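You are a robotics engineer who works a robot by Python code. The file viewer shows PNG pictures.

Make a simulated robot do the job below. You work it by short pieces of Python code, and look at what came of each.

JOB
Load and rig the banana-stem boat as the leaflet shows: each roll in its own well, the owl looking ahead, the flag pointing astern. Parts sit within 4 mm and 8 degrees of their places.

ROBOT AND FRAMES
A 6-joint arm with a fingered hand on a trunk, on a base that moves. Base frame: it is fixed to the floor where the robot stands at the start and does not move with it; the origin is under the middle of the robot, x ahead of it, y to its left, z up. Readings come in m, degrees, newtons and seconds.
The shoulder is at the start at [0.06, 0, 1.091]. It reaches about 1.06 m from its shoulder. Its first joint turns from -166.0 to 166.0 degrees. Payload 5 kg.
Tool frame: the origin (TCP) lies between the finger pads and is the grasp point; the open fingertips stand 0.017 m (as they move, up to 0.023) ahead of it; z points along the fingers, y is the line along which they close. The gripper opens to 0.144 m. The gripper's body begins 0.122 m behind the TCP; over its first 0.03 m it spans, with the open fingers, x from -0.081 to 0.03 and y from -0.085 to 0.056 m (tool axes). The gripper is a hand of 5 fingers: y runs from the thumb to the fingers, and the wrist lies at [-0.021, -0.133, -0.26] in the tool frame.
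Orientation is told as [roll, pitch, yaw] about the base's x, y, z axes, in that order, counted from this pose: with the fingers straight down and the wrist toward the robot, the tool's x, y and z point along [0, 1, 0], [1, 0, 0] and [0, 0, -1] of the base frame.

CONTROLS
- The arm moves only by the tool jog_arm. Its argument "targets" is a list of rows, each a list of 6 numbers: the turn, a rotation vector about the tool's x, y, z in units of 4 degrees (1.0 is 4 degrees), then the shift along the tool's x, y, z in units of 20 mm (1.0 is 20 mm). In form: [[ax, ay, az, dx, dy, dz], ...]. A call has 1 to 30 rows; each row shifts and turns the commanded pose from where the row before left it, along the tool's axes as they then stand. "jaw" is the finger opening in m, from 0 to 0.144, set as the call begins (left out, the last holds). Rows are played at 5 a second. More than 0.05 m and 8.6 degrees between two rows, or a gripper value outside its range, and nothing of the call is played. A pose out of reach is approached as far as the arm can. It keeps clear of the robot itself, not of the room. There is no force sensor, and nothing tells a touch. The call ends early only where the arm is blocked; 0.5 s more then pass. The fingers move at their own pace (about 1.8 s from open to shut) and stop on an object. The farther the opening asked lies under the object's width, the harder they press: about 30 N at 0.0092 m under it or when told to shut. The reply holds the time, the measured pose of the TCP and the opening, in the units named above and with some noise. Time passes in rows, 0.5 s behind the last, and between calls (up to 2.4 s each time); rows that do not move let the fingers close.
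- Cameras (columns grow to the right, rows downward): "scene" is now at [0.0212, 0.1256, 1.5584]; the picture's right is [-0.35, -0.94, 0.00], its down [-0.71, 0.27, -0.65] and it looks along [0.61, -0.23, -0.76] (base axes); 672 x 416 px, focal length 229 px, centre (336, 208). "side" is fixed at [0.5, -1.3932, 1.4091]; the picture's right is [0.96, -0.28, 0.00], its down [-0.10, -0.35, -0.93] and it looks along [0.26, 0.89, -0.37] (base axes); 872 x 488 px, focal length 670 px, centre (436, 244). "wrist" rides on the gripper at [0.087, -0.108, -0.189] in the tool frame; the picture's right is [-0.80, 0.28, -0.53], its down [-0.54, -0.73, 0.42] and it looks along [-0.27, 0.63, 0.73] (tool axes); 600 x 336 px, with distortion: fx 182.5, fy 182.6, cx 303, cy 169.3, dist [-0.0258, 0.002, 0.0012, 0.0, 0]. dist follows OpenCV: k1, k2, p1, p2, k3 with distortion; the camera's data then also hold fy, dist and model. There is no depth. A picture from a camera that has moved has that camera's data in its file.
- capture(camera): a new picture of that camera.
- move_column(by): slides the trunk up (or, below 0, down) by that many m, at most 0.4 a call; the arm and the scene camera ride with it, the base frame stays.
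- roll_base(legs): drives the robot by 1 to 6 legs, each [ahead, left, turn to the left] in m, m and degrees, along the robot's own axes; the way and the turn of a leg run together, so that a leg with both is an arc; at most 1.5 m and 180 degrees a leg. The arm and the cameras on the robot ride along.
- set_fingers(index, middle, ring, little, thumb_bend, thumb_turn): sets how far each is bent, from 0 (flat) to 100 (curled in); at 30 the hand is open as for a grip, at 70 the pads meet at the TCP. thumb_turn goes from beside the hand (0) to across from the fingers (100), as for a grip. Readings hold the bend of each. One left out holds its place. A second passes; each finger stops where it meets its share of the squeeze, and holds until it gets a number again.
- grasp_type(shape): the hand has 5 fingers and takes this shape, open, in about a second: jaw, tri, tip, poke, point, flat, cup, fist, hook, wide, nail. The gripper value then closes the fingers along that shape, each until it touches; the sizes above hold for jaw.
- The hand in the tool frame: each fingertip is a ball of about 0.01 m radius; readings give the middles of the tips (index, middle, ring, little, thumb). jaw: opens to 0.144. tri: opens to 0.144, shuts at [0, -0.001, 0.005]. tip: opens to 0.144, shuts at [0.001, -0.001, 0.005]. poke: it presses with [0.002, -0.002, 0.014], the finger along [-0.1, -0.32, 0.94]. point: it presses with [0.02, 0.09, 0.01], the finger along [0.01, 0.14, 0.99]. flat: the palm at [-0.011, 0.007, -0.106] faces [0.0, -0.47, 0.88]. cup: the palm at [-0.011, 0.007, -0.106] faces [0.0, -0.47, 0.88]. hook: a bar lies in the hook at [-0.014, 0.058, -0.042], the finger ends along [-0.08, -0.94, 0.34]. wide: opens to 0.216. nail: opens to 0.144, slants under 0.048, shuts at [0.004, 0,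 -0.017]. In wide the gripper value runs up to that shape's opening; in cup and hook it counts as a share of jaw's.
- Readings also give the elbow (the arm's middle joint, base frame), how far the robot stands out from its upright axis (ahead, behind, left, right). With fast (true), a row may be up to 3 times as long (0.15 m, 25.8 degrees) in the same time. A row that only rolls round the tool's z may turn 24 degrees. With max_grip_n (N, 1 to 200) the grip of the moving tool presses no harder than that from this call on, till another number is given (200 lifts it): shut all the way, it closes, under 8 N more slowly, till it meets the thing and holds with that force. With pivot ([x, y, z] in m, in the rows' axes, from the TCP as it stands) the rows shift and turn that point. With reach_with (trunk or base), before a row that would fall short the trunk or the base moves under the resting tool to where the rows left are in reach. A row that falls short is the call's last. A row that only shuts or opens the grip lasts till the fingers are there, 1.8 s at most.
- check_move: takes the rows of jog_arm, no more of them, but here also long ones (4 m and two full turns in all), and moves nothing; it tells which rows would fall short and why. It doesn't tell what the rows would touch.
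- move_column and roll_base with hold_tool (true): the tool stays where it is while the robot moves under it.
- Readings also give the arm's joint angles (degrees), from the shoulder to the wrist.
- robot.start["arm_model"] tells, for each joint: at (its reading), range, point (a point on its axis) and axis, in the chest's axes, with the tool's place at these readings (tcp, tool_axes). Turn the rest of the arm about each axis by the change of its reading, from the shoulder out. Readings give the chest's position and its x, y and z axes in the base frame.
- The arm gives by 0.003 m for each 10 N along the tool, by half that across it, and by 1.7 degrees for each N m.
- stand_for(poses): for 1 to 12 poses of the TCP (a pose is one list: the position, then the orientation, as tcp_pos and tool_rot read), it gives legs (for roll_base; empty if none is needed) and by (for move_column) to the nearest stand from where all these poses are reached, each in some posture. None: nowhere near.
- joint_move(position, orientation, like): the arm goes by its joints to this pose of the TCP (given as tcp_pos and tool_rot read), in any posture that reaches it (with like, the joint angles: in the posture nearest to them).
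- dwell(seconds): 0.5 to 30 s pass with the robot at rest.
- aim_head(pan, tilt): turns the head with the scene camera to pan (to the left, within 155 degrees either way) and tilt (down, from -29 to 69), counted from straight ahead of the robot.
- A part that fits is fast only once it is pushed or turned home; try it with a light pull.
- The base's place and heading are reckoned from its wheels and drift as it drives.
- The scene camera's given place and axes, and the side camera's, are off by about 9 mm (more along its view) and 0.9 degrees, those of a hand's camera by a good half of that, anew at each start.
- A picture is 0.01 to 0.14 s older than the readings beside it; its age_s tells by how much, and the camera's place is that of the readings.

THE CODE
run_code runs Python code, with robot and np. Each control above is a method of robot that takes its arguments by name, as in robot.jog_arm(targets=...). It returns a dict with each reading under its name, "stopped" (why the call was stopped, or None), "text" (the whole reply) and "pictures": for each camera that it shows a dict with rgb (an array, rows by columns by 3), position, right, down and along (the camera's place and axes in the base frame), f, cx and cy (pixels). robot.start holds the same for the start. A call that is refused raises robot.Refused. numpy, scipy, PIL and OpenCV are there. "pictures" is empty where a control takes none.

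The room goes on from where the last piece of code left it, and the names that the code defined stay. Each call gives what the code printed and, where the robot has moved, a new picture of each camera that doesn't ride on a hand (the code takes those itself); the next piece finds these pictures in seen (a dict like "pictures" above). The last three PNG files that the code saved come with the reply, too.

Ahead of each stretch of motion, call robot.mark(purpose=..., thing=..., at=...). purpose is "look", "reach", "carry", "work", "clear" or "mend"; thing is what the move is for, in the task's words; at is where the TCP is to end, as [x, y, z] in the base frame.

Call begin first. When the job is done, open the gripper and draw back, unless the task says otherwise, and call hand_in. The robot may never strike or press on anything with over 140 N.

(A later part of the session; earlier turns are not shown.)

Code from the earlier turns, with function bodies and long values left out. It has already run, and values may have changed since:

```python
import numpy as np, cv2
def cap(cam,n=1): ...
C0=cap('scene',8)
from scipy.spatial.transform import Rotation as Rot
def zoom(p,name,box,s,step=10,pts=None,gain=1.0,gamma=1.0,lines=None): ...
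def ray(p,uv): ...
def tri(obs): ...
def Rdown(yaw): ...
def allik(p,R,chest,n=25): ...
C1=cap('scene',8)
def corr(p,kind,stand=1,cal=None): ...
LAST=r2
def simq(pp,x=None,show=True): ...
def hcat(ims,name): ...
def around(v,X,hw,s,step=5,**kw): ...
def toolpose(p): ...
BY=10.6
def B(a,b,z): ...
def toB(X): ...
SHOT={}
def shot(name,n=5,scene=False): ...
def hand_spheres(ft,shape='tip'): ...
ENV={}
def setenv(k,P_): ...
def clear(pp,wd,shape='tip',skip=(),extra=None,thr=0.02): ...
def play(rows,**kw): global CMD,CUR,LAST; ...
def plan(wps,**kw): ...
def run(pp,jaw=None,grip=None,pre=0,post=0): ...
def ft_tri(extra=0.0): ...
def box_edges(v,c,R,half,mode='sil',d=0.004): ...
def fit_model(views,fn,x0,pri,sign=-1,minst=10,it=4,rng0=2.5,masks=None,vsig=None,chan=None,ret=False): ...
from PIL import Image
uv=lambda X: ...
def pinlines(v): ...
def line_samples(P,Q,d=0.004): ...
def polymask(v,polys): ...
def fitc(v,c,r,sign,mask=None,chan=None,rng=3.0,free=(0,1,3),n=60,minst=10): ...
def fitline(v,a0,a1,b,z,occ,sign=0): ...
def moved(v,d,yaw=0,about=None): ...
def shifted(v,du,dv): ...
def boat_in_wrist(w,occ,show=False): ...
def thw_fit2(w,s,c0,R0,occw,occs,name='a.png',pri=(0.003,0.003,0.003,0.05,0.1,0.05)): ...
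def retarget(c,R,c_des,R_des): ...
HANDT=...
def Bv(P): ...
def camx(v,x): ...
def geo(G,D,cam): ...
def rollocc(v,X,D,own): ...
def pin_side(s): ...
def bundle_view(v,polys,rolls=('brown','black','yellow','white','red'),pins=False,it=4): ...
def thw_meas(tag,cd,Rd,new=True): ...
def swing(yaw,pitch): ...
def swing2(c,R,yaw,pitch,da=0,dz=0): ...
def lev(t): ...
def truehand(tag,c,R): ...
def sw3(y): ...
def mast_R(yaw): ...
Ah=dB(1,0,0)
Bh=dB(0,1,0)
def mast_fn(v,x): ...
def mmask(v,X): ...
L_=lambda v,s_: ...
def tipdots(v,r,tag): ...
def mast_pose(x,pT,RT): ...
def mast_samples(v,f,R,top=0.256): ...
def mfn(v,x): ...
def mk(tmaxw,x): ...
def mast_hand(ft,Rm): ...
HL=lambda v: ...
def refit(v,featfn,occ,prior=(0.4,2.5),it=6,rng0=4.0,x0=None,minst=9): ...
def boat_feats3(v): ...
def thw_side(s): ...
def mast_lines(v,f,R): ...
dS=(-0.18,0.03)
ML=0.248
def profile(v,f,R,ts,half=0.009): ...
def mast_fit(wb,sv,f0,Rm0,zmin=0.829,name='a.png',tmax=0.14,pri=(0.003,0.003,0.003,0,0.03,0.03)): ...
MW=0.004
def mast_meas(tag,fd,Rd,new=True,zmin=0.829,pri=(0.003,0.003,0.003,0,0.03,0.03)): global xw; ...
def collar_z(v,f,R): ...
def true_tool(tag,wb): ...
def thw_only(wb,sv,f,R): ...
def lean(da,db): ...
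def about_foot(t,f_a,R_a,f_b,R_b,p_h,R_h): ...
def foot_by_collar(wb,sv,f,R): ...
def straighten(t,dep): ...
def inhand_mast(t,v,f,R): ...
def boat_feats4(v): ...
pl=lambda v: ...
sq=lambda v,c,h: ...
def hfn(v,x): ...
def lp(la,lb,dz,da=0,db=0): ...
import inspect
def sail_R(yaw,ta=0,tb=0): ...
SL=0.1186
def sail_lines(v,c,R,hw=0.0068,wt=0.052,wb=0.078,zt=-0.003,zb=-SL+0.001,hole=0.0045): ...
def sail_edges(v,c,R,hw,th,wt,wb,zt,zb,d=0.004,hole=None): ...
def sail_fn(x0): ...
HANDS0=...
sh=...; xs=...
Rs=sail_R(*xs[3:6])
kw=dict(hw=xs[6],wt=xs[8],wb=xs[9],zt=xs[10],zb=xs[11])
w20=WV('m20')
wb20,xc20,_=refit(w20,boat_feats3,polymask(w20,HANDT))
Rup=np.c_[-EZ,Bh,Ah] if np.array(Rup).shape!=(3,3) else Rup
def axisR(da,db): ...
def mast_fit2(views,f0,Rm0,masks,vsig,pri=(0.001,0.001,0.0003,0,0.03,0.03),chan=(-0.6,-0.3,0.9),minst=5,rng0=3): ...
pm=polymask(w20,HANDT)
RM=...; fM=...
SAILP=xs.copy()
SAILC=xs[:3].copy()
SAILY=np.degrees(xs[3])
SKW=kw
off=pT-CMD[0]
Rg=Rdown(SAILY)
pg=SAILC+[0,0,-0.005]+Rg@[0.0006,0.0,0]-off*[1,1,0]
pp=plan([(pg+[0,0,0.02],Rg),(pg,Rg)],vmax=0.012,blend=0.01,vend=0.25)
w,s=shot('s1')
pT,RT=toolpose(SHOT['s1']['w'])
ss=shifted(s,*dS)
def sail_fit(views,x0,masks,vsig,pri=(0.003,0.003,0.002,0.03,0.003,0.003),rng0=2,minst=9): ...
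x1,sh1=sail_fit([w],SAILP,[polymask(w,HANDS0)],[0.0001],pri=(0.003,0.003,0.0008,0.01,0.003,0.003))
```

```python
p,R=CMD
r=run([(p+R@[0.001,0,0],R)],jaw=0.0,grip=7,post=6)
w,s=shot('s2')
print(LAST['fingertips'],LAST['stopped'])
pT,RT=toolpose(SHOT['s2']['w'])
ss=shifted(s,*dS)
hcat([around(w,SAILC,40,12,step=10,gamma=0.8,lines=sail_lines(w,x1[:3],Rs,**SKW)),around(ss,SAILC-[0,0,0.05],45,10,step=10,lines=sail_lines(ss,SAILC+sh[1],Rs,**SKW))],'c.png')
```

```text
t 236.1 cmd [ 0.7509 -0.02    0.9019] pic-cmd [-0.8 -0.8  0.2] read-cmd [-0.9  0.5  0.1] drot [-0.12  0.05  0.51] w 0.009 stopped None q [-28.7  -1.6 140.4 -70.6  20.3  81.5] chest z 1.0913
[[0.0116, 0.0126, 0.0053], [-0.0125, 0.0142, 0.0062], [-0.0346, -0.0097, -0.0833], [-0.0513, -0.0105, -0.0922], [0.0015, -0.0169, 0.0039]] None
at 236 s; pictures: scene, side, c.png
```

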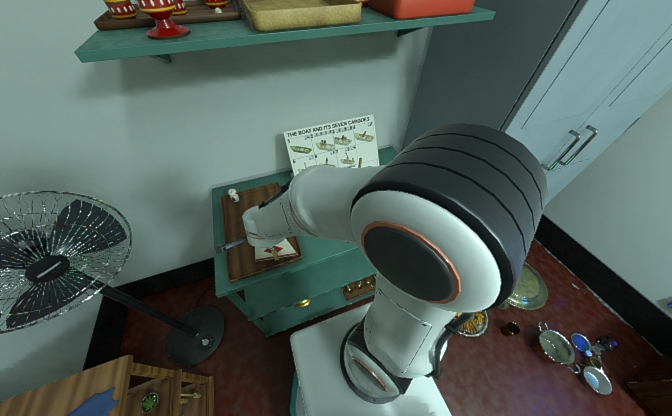

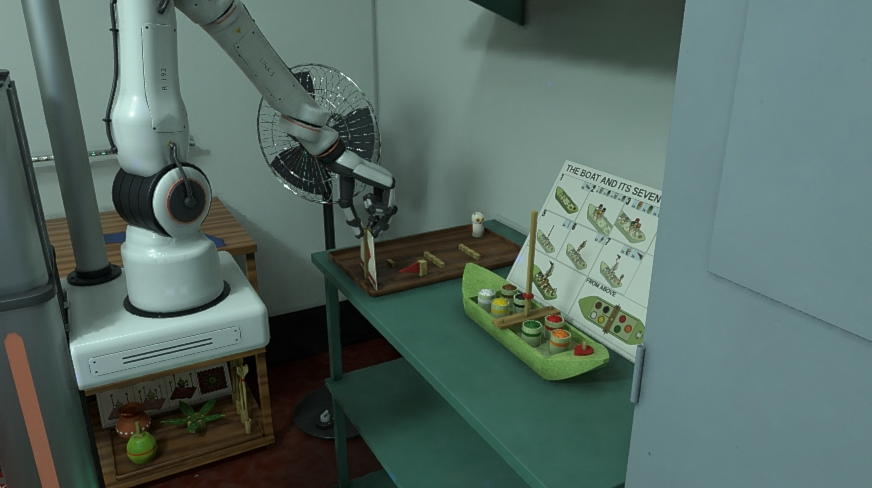

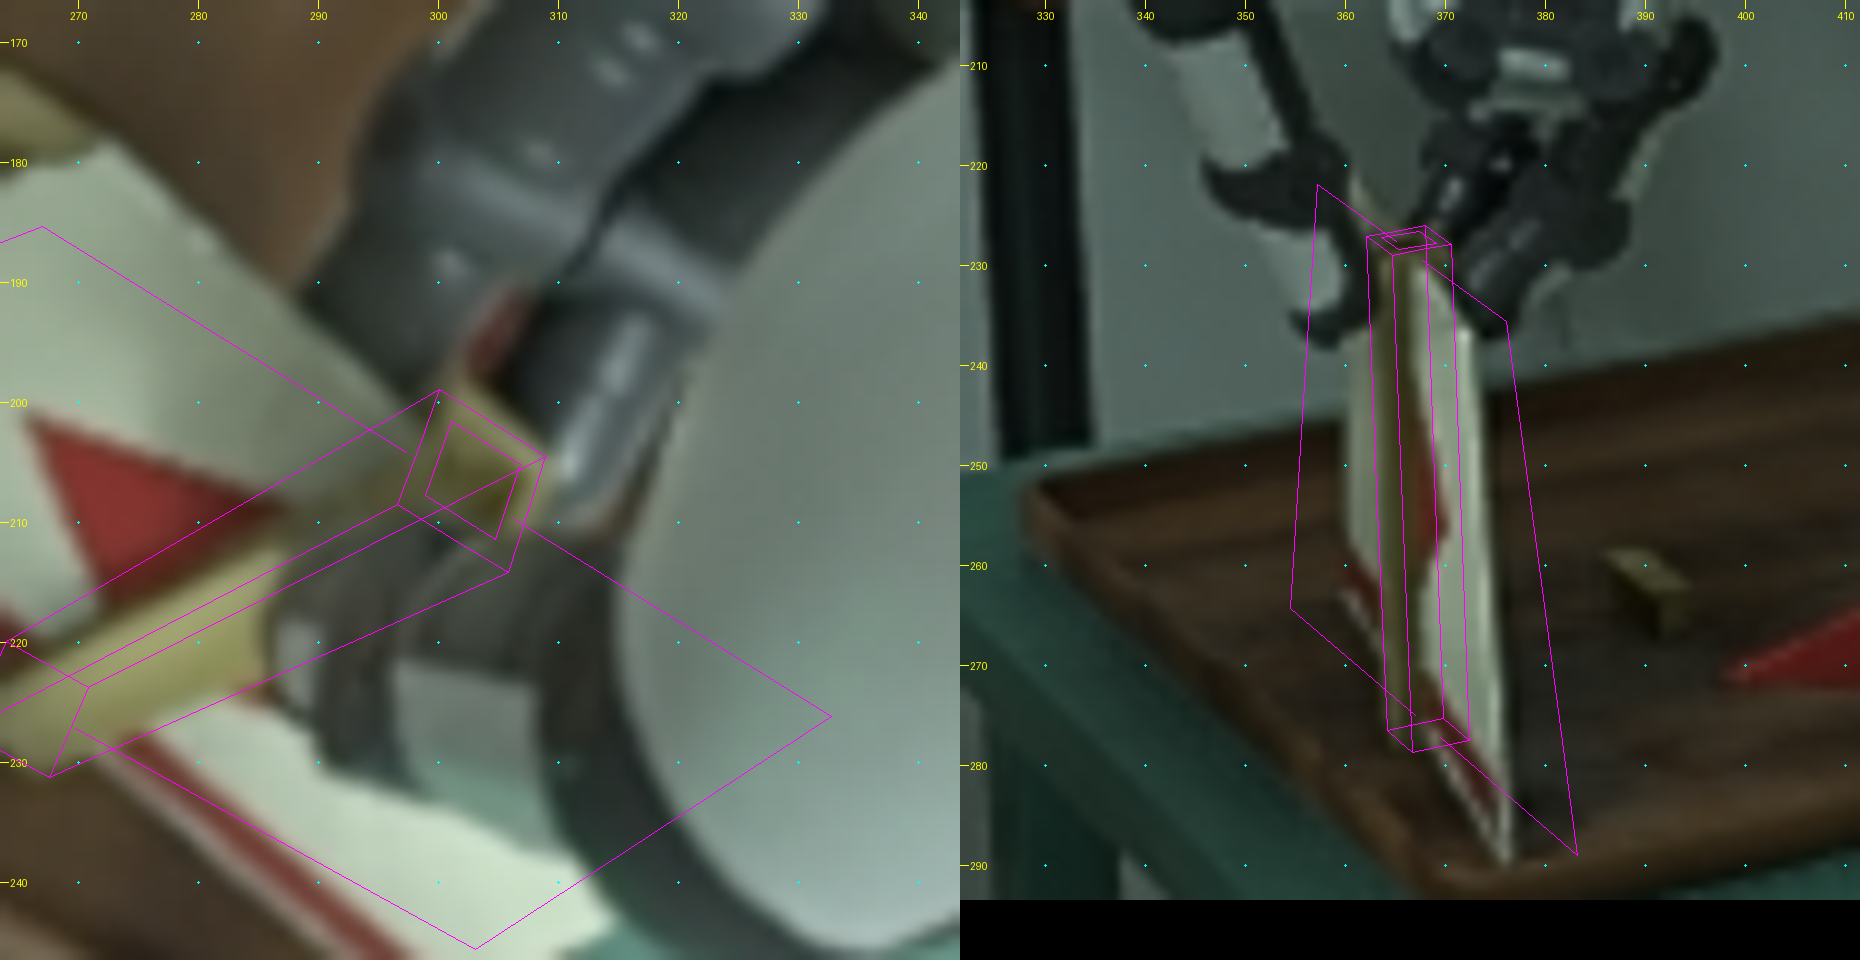

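```python
HANDS=[[(286,192),(292,170),(305,160),(330,120),(600,120),(600,336),(340,270),(313,241),(300,235),(289,231),(283,222),(284,209),(294,204),(299,204),(312,213),(311,202),(301,194),(297,199)]]
x0_=x1.copy();x0_[3]=np.radians(2)
x2,sh2=sail_fit([w,ss],x0_,[polymask(w,HANDS),lambda v,X:X[:,2]<0.88],[0.0001,0.0015],pri=(0.003,0.003,0.001,0.1,0.02,0.02),rng0=3)
print('sleeve top in tool',RT.T@(x2[:3]-pT)*1000,np.degrees(x2[3:6]))
R2=sail_R(*x2[3:6]);pH=RT.T@(x2[:3]-pT);RH=RT.T@R2
hcat([around(w,SAILC-[0,0,0.03],55,9,step=10,gamma=0.8,lines=sail_lines(w,x2[:3],R2,**SKW)),around(ss,SAILC-[0,0,0.05],45,10,step=10,lines=sail_lines(ss,x2[:3]+sh2[1],R2,**SKW))],'c.png')
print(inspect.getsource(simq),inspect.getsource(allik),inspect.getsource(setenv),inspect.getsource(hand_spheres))
print({k:(T.data.min(0).round(3),T.data.max(0).round(3)) for k,T in ENV.items() if k in('shelf','wall','leaflet','mast')})
```

```text
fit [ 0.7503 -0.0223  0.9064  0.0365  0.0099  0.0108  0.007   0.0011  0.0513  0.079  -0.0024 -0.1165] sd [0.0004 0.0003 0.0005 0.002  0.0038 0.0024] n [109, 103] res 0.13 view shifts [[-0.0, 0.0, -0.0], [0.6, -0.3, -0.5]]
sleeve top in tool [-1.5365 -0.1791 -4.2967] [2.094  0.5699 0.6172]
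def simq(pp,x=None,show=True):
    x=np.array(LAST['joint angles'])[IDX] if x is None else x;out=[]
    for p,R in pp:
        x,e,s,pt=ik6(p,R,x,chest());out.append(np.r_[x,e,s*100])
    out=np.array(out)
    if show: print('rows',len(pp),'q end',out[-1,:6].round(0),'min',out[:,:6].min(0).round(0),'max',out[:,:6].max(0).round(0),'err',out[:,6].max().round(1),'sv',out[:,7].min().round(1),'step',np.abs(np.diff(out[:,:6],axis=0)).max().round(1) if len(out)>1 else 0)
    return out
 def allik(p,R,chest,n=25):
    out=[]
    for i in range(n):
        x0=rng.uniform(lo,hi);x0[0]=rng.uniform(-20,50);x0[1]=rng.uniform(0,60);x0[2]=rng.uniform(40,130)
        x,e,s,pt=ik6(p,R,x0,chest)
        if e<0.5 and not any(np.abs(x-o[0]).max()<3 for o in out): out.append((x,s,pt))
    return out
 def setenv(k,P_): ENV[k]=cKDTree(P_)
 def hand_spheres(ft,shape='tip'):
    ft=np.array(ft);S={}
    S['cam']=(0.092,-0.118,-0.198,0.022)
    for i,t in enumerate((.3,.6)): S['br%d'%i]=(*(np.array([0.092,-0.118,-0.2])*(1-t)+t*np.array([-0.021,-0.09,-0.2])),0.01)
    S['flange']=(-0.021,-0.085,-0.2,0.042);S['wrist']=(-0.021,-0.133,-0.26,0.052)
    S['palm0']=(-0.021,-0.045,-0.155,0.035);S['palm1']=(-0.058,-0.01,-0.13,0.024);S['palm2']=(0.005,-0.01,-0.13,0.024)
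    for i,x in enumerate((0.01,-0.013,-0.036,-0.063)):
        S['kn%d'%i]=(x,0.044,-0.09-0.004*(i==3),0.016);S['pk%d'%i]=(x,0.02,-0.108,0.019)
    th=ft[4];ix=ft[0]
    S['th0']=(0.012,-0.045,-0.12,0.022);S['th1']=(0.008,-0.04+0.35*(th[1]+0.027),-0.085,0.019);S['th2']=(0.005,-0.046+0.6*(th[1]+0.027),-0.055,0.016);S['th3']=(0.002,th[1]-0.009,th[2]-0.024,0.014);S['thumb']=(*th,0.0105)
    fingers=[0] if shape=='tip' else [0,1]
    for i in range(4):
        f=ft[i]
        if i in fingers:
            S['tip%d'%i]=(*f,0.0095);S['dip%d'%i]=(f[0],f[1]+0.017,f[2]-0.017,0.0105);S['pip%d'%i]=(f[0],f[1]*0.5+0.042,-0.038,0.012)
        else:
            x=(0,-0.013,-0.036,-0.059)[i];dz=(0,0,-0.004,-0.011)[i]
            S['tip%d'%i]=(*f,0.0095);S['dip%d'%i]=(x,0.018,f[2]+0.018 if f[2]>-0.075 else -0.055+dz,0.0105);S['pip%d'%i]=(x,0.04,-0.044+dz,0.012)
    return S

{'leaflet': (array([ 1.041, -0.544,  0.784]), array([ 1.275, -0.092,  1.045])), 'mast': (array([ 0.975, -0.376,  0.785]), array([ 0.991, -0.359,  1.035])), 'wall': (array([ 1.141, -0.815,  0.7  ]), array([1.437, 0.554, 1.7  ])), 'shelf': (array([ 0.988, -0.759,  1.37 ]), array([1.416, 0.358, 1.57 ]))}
at 236 s; pictures: c.png
```

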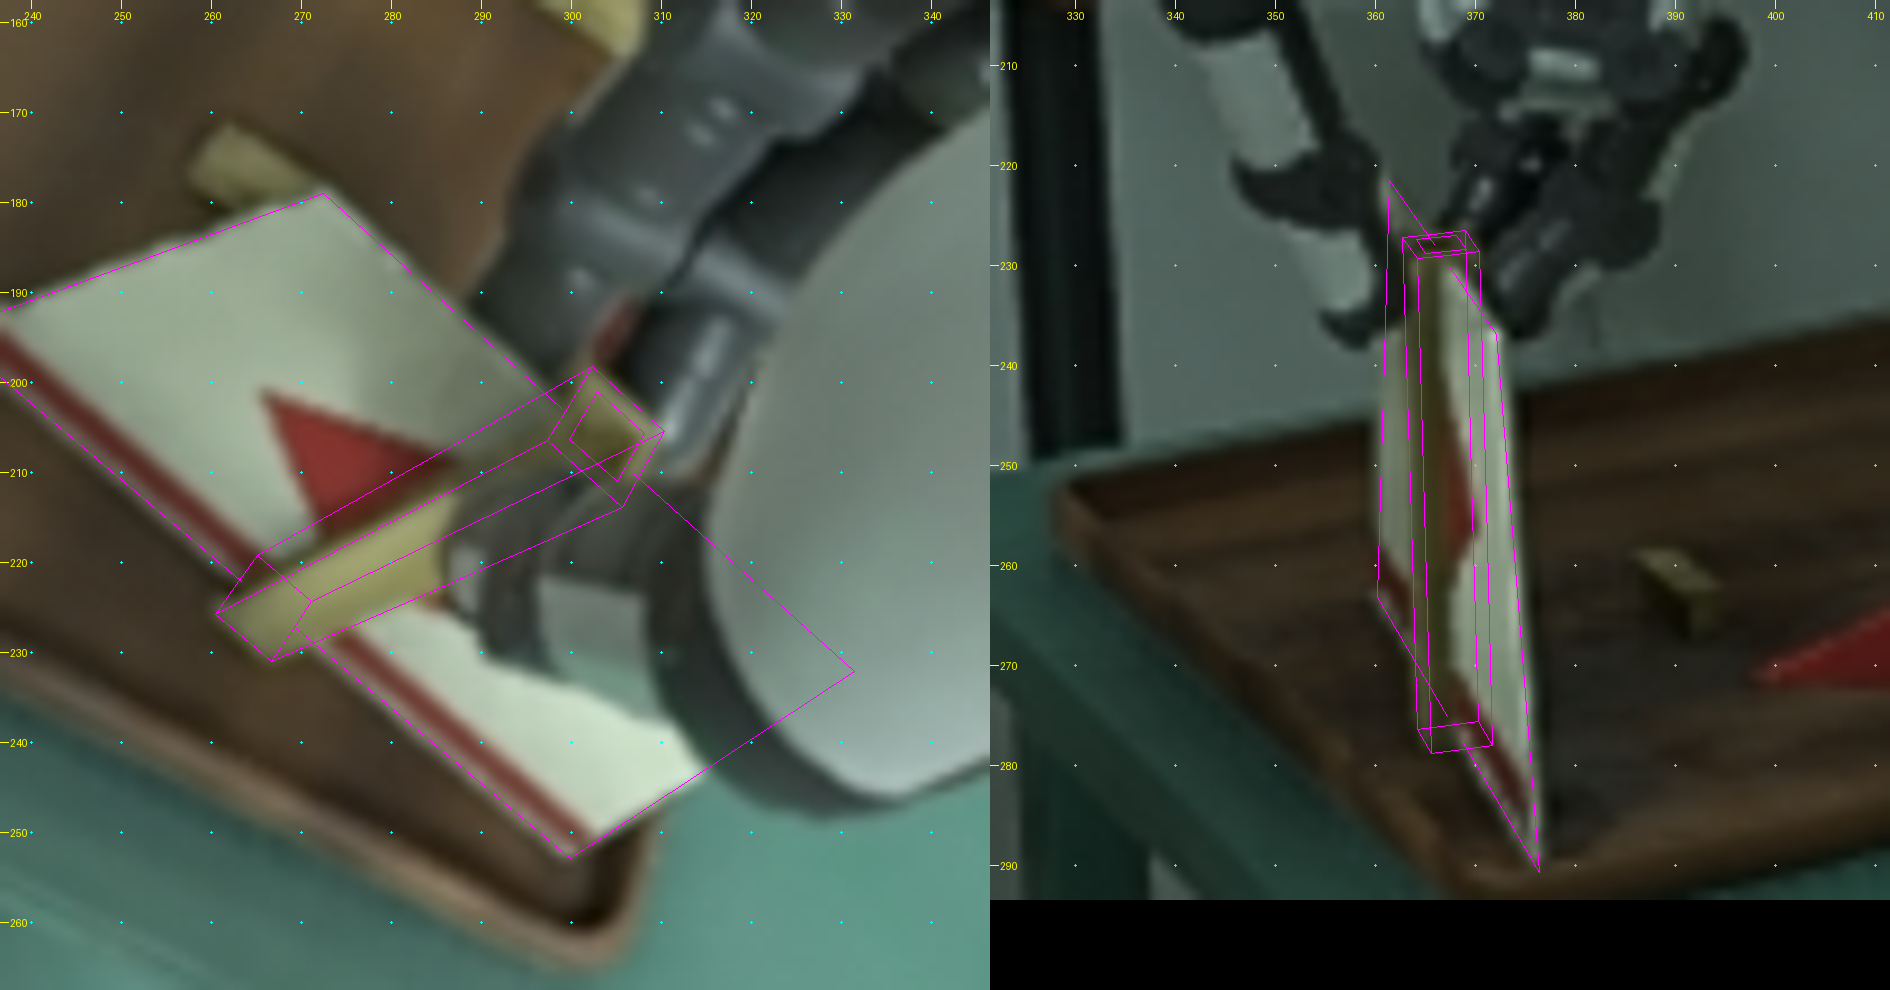

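```python
MTOP=fM-RM[:,0]*0.250
print('mast top',toB(MTOP)*1000)
Rsd=sail_R(np.radians(BY-90))
def hand_for(c,Rsail,pH,RH):
    R=Rsail@RH.T;return c-R@pH,R
# keep the hand upright; only the turn of the sail in the hand is allowed for
dyaw=np.degrees(x2[3])-SAILY
Rh=Rdown(BY-90-dyaw);ph=MTOP+[0,0,SL+0.012]-Rh@pH
ex={}
for i,(y,z) in enumerate([(y,z) for y in(-0.079,-0.04,0,0.04,0.079) for z in(-0.117,)]+[(-0.051,-0.003),(0.051,-0.003),(-0.065,-0.06),(0.065,-0.06)]):
    ex['s%d'%i]=(*(pH+RH@[0,y,z]),0.007 if y==0 else 0.003)
p,R=CMD
pp=plan([(p+[0,0,0.05],R),(np.array([0.875,-0.215,1.175]),Rdown(-38)),(ph+[-0.02,0.03,0.014],Rdown(BY-90-dyaw+5)),(ph,Rh)],vmax=0.035,wmax=6.5,blend=0.05,v0=0.2,vend=0.15)
q=simq(pp)
print(ph,dyaw,len(pp));print(clear(pp[2:],np.array(LAST['fingertips']),'tri',skip=('sail',),extra=ex,thr=0.07))
print(q[:,:6].round(0))
pd=[(ph-[0,0,z],Rh) for z in np.arange(0,0.18,0.01)]
simq(pd,q[-1,:6]);print(clear(pd,np.array(LAST['fingertips']),'tri',skip=('sail','mast'),extra=ex,thr=0.07))
```

```text
mast top [   8.6452   -0.2153 1035.3761]
rows 20 q end [  9.  15.  80. -62.  89.  52.] min [-29. -13.  80. -66.  21.  46.] max [  9.  15. 140. -49.  89.  76.] err 0.1 sv 4.0 step 10.5
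[ 0.986  -0.3757  1.1617] -10.715867001642671 20
{'table': (63.9, 's2', 0), 'tray': (50.0, 's0', 0), 'mast': (6.9, 's2', 17), 'shelf': (60.4, 'cam', 17)}
[[-29.  -3. 140. -66.  21.  76.]
 [-28.  -6. 139. -57.  24.  66.]
 [-27.  -9. 137. -51.  28.  57.]
 [-26. -11. 135. -50.  34.  55.]
 [-23. -12. 133. -49.  39.  53.]
 [-21. -13. 130. -49.  44.  51.]
 [-19. -13. 127. -49.  50.  50.]
 [-17. -13. 124. -50.  55.  49.]
 [-14. -13. 120. -51.  60.  48.]
 [-12. -11. 115. -52.  65.  47.]
 [-10. -10. 111. -54.  71.  47.]
 [ -8.  -7. 106. -55.  75.  46.]
 [ -5.  -5. 102. -56.  78.  47.]
 [ -2.  -1.  98. -58.  80.  48.]
 [  1.   3.  94. -59.  82.  49.]
 [  4.   6.  89. -60.  85.  50.]
 [  5.  10.  86. -62.  87.  51.]
 [  8.  13.  83. -62.  88.  51.]
 [  9.  14.  81. -62.  88.  52.]
 [  9.  15.  80. -62.  89.  52.]]
rows 18 q end [  9.  21.  97. -61.  67.  75.] min [  9.  15.  80. -62.  67.  52.] max [  9.  21.  97. -61.  89.  75.] err 0.1 sv 9.5 step 1.4
{'boat': (44.7, 's1', 17), 'leaflet': (67.5, 's4', 17), 'shelf': (60.4, 'cam', 0), 'in_black': (54.6, 's2', 17), 'in_yellow': (55.3, 's2', 17), 'in_red': (45.2, 's2', 17), 'in_green': (46.0, 's2', 17), 'thwart': (44.3, 's2', 17)}
at 236 s; pictures: none, as the robot has not moved
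```

```python
robot.mark(purpose='carry',thing='sail',at=(ph-[0,0,0.174]).tolist())
r=run(pp,post=1)
w,s=shot('s3')
print(LAST['fingertips'])
ss=shifted(s,*dS)
pT,RT=toolpose(SHOT['s3']['w']);c3=pT+RT@pH;R3=RT@RH
Image.fromarray(w['rgb'].astype(np.uint8)).resize((1500,840),Image.BICUBIC).save('a.png')
hcat([around(w,MTOP,45,11,step=10,gamma=0.8,lines=sail_lines(w,c3,R3,**SKW)+mast_lines(w,fM,RM)),around(ss,MTOP+[0,0,0.05],62,8,step=10,lines=sail_lines(ss,c3,R3,**SKW)+mast_lines(ss,fM,RM))],'c.png')
```

```text
t: 240.2
tcp_pos: [0.9615, -0.3379, 1.1758]
tool_rot: [0.2, 0.3, -62.7]
grip_width: 0.0079
shape: tri
bend: [69.0, 68.0, 100.0, 100.0, 68.0, 100.0]
fingertips: [[0.0116, 0.0126, 0.0053], [-0.0125, 0.0142, 0.0062], [-0.0362, -0.0054, -0.0924], [-0.0528, -0.0088, -0.0991], [-0.0001, -0.0156, 0.0042]]
joint angles: [5.5, 9.7, 0.0, 85.2, -61.0, 87.3, 50.3]
elbow: [0.4703, -0.2765, 1.4327]
joints allow a turn about the tool's z of: [60.0, -160.0]
trunk travel left (down, up): [-0.5, 0.09]
robot x, y, heading: [0.313, -0.2962, 11.6]
stands out: [0.693, 0.319, 0.319, 0.319]
chest position: [0.3157, -0.2981, 1.0909]
chest axes: [[0.9797, 0.2004, -0.0002], [-0.2004, 0.9797, 0.0], [0.0002, 0.0, 1.0]]
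head pan, tilt: [-20.5, 49.4]
stopped in row 19: the arm was blocked; the commanded pose is now the measured one
t 240.2 cmd [ 0.9616 -0.3367  1.174 ] pic-cmd [-1.2 -2.7  2.9] read-cmd [-0.1 -1.2  1.8] drot [ 0.02 -0.02 -0.3 ] w 0.0079 stopped stopped in row 19: the arm was blocked; the commanded pose is now the measured one q [  5.5   9.7  85.2 -61.   87.3  50.3] chest z 1.0909
[[0.0116, 0.0126, 0.0053], [-0.0125, 0.0142, 0.0062], [-0.0362, -0.0054, -0.0924], [-0.0528, -0.0088, -0.0991], [-0.0001, -0.0156, 0.0042]]
at 240 s; pictures: scene, side, a.png, c.png
```

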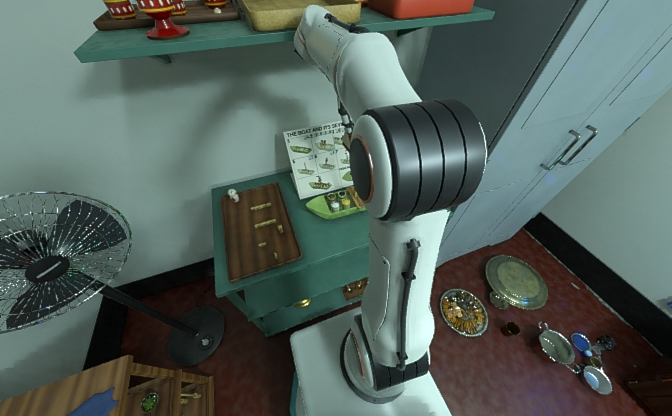

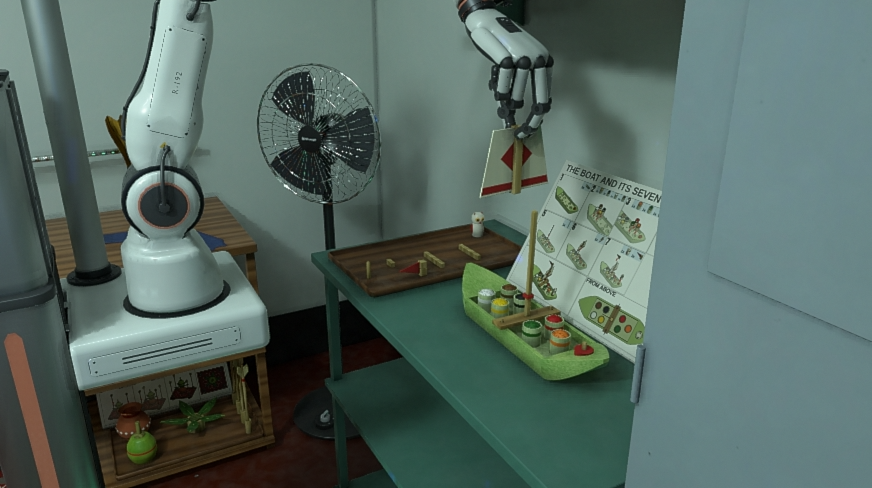

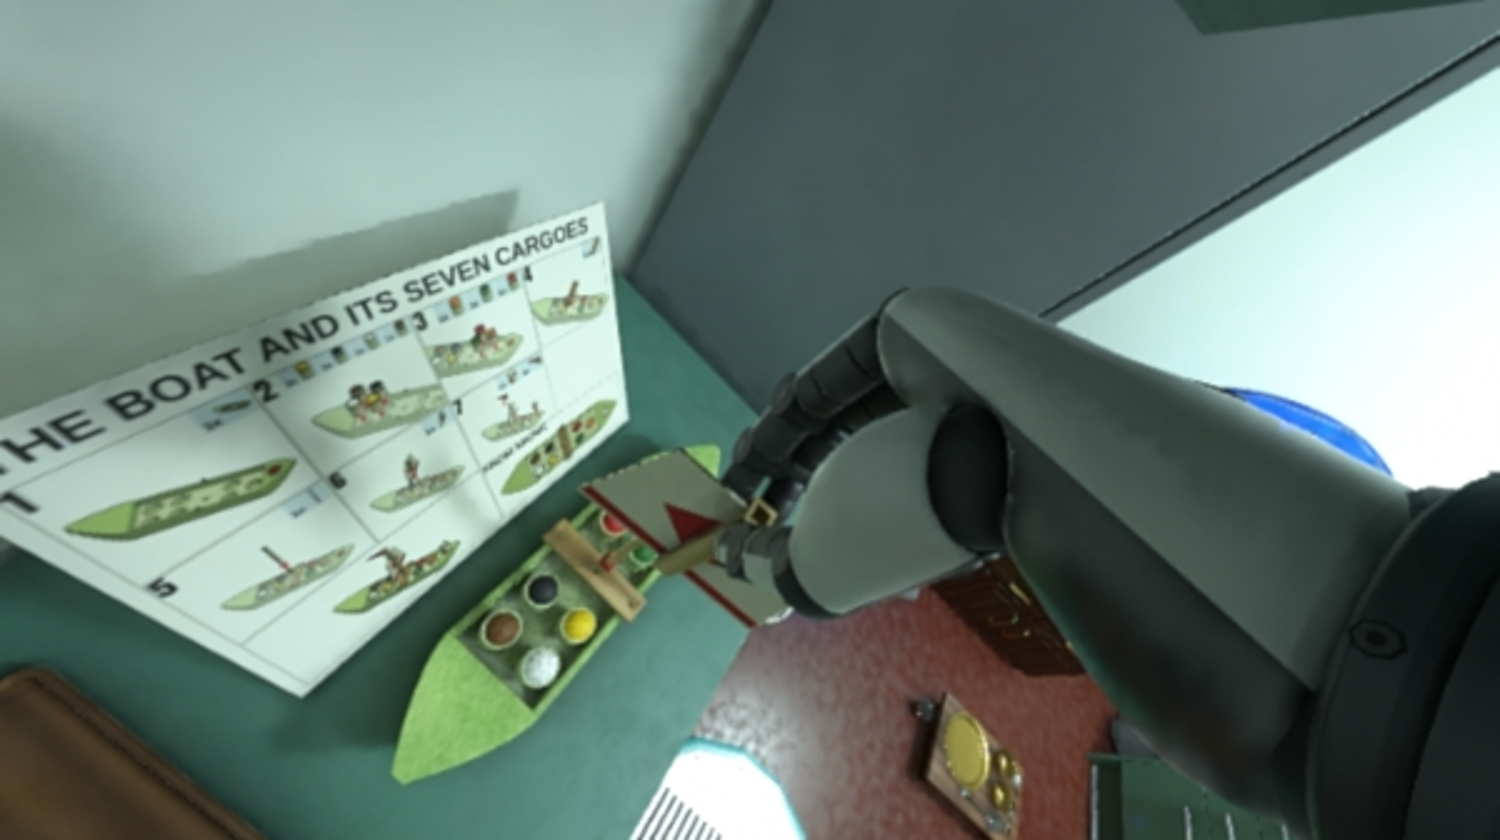

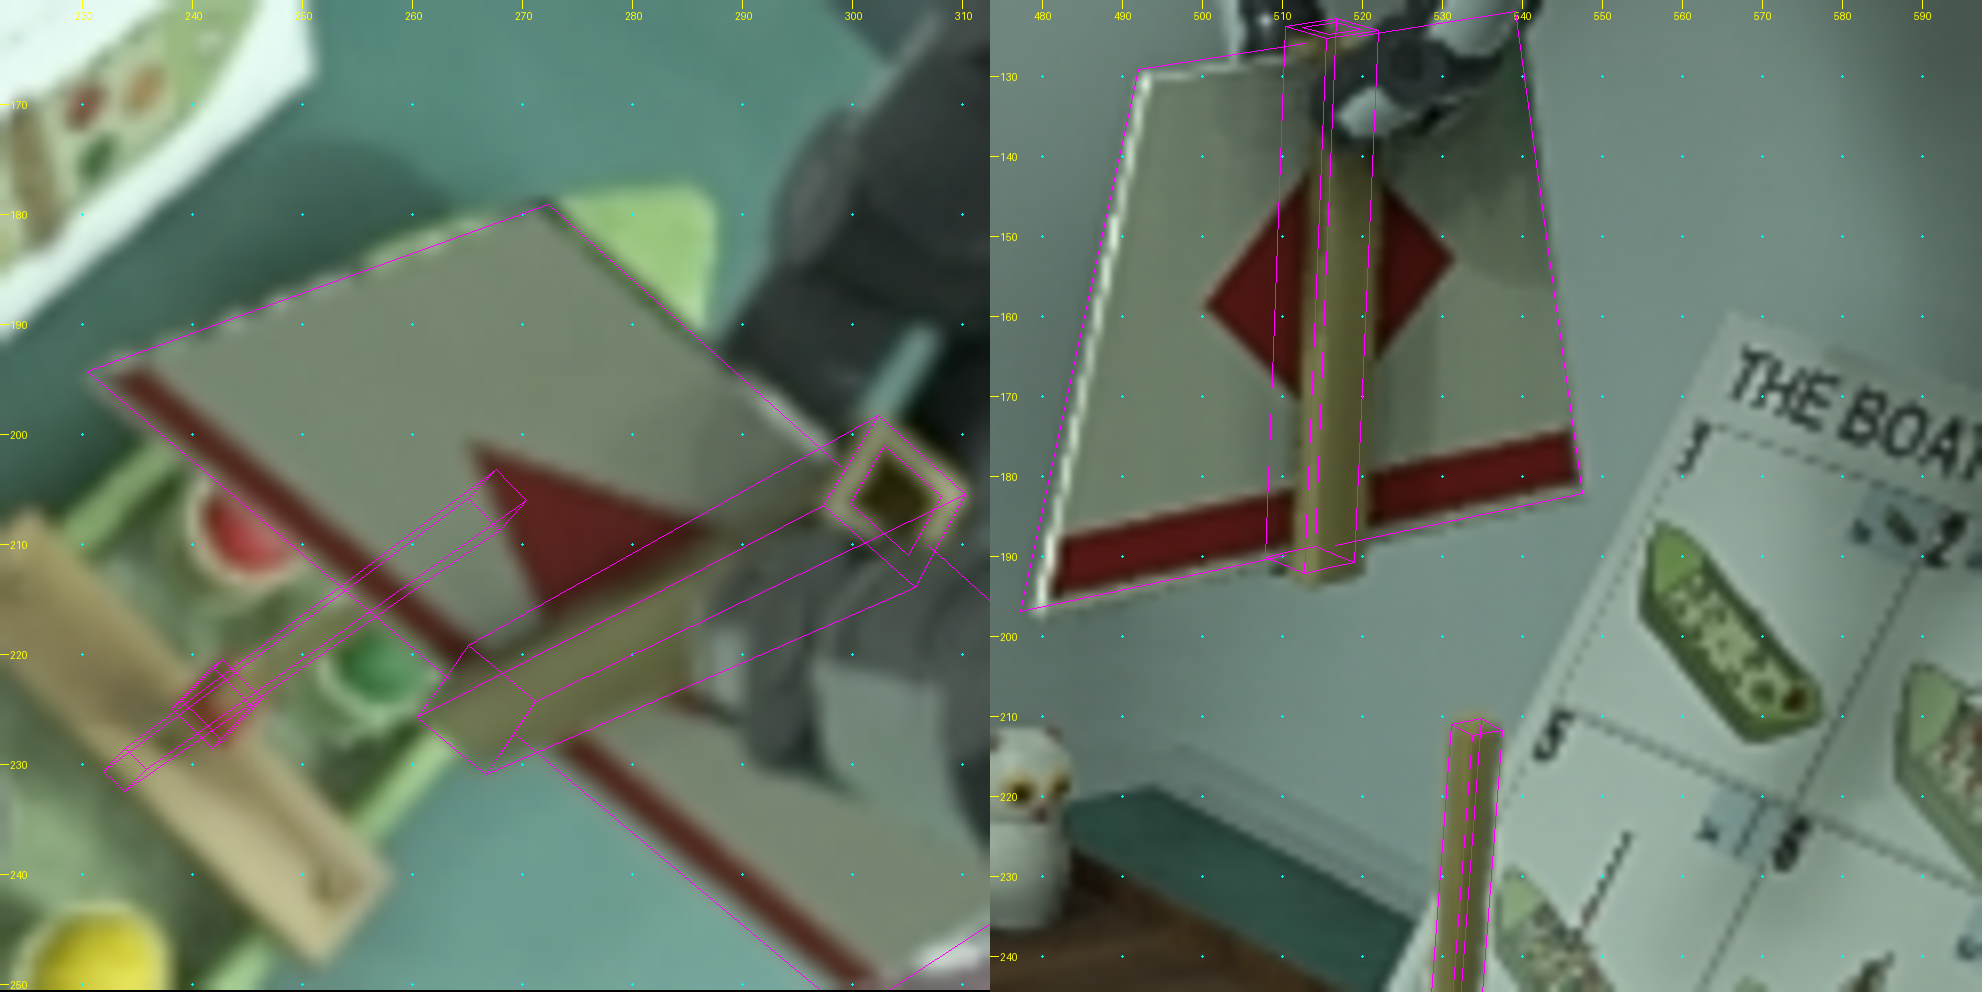

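```python
c3v=cap('scene',5);SHOT['s3']['c']=c3v
cv_=corr(c3v,'scene')
zoom(cv_,'a.png',(200,0,520,130),6,step=20)
zoom(ss,'b.png',(420,0,600,140),7,step=10)
print(cv_['position'],[k for k in SHOT if 'c' in SHOT[k]])
camw=w['position'];print('wrist cam',camw,uv(camw),'wrist',uv(pT+RT@[-0.021,-0.133,-0.26]))
print(uv(ENV['shelf'].data).min(0) if False else np.array([uv(x) for x in ENV['shelf'].data[::50]]).min(0))
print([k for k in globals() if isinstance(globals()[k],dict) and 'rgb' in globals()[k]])
```

```text
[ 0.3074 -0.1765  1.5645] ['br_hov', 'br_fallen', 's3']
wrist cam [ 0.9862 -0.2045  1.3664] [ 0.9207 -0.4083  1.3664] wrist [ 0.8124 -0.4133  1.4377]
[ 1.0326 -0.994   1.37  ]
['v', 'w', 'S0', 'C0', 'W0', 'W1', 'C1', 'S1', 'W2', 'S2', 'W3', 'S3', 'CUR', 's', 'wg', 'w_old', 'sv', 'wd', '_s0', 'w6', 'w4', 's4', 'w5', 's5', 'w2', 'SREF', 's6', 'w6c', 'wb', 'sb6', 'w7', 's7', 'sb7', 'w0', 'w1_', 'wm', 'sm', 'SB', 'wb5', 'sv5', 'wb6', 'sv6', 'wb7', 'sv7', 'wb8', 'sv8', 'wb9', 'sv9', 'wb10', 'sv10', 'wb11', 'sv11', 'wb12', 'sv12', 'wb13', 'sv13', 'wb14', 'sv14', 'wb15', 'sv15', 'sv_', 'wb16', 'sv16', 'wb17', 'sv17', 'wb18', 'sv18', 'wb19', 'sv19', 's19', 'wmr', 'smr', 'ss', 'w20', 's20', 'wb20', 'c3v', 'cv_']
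at 240 s; pictures: a.png, b.png
```

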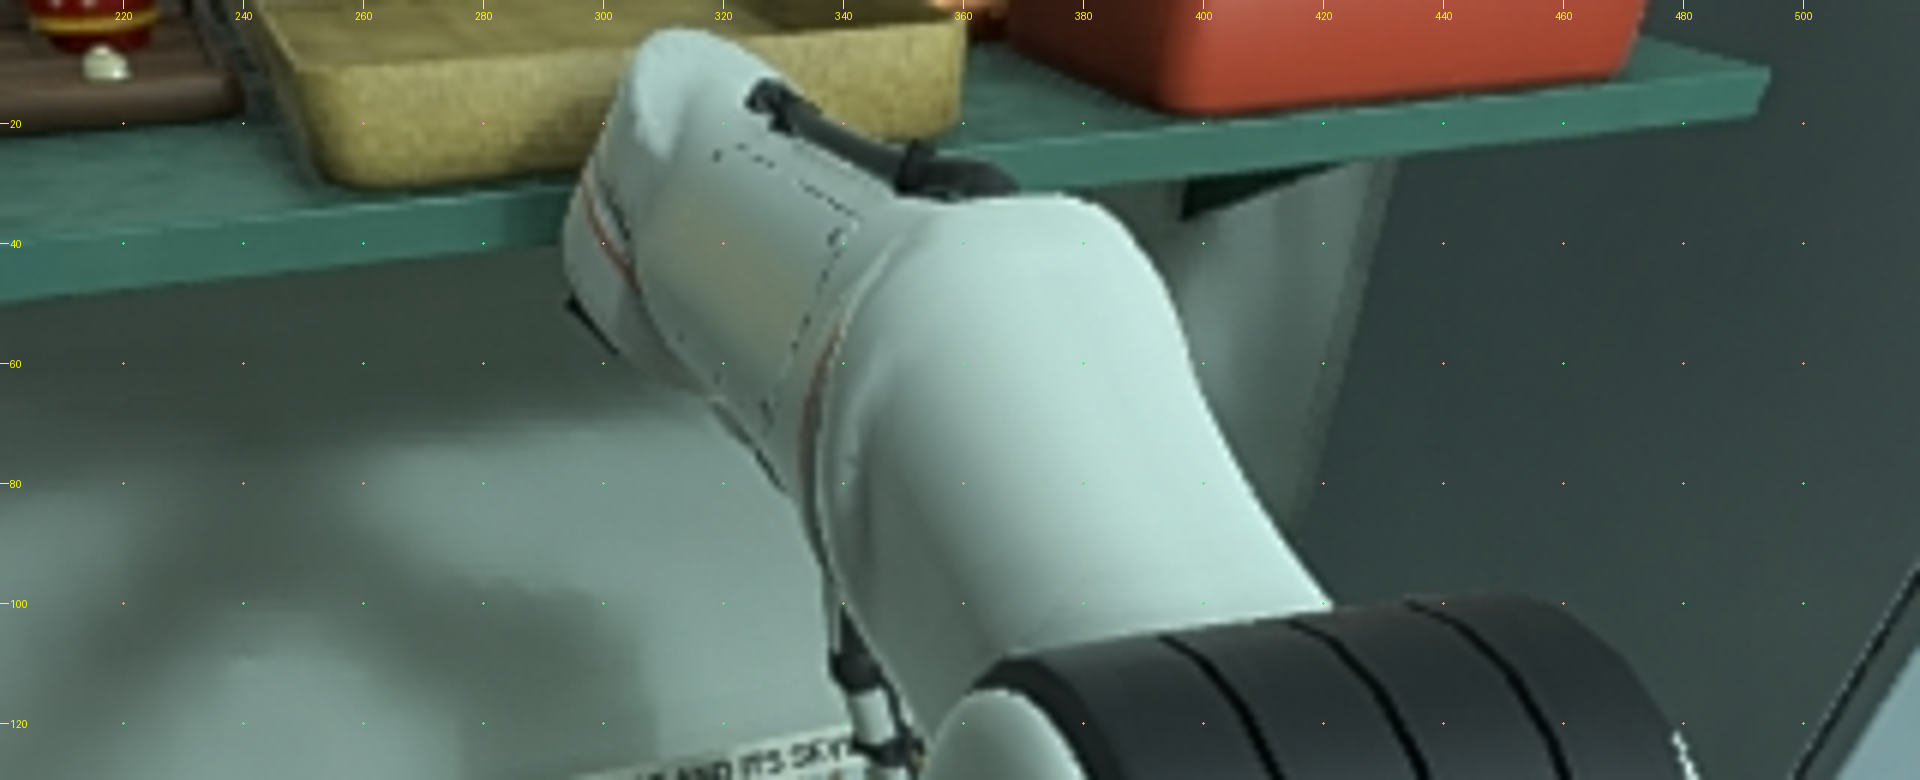

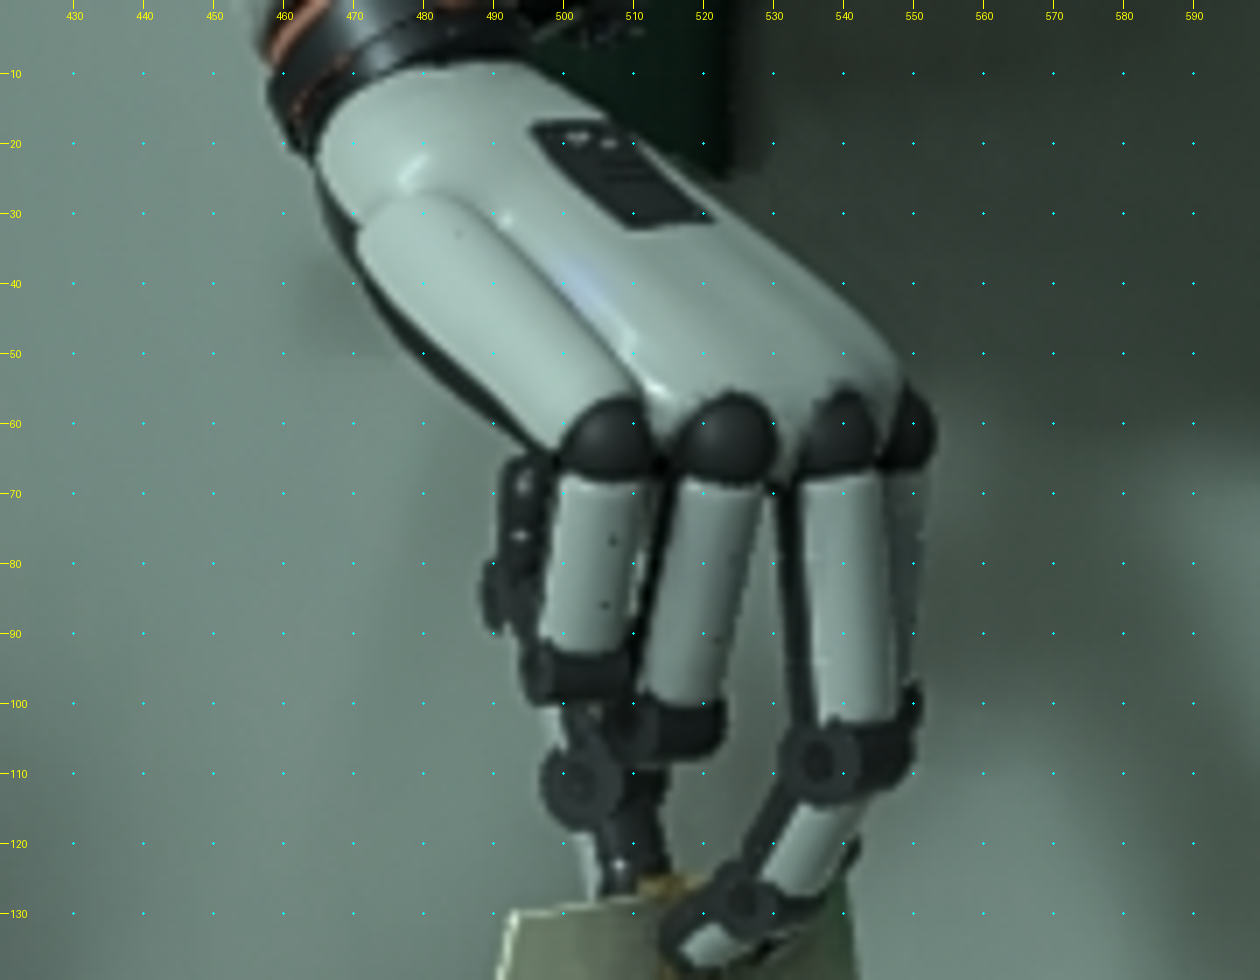

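```python
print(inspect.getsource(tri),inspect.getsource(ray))
hcat([zoom(w,'x.png',(460,0,600,60),7,step=10),zoom(w20,'x.png',(330,290,420,336),7,step=10,gamma=0.7)],'a.png')
hcat([zoom(cv_,'x.png',(470,0,510,30),16,step=5),zoom(cv_,'x.png',(65,35,115,75),16,step=5)],'b.png')
for nm,v_ in[('C0',C0),('C1',C1)]:print(nm,v_['position'])
```

```text
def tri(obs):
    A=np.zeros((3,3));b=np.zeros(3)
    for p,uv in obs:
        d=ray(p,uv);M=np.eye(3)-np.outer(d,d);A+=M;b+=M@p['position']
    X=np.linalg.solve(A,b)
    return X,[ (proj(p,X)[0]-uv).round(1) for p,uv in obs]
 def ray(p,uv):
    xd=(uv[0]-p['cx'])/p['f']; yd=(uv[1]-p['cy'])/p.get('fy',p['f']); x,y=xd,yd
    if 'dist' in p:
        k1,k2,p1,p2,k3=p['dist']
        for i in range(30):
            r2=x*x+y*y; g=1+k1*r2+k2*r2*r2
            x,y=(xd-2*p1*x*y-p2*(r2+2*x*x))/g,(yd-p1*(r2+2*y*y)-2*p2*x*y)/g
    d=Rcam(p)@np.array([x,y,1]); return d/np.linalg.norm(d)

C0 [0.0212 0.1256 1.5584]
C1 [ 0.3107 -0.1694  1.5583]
at 240 s; pictures: a.png, x.png, b.png
```

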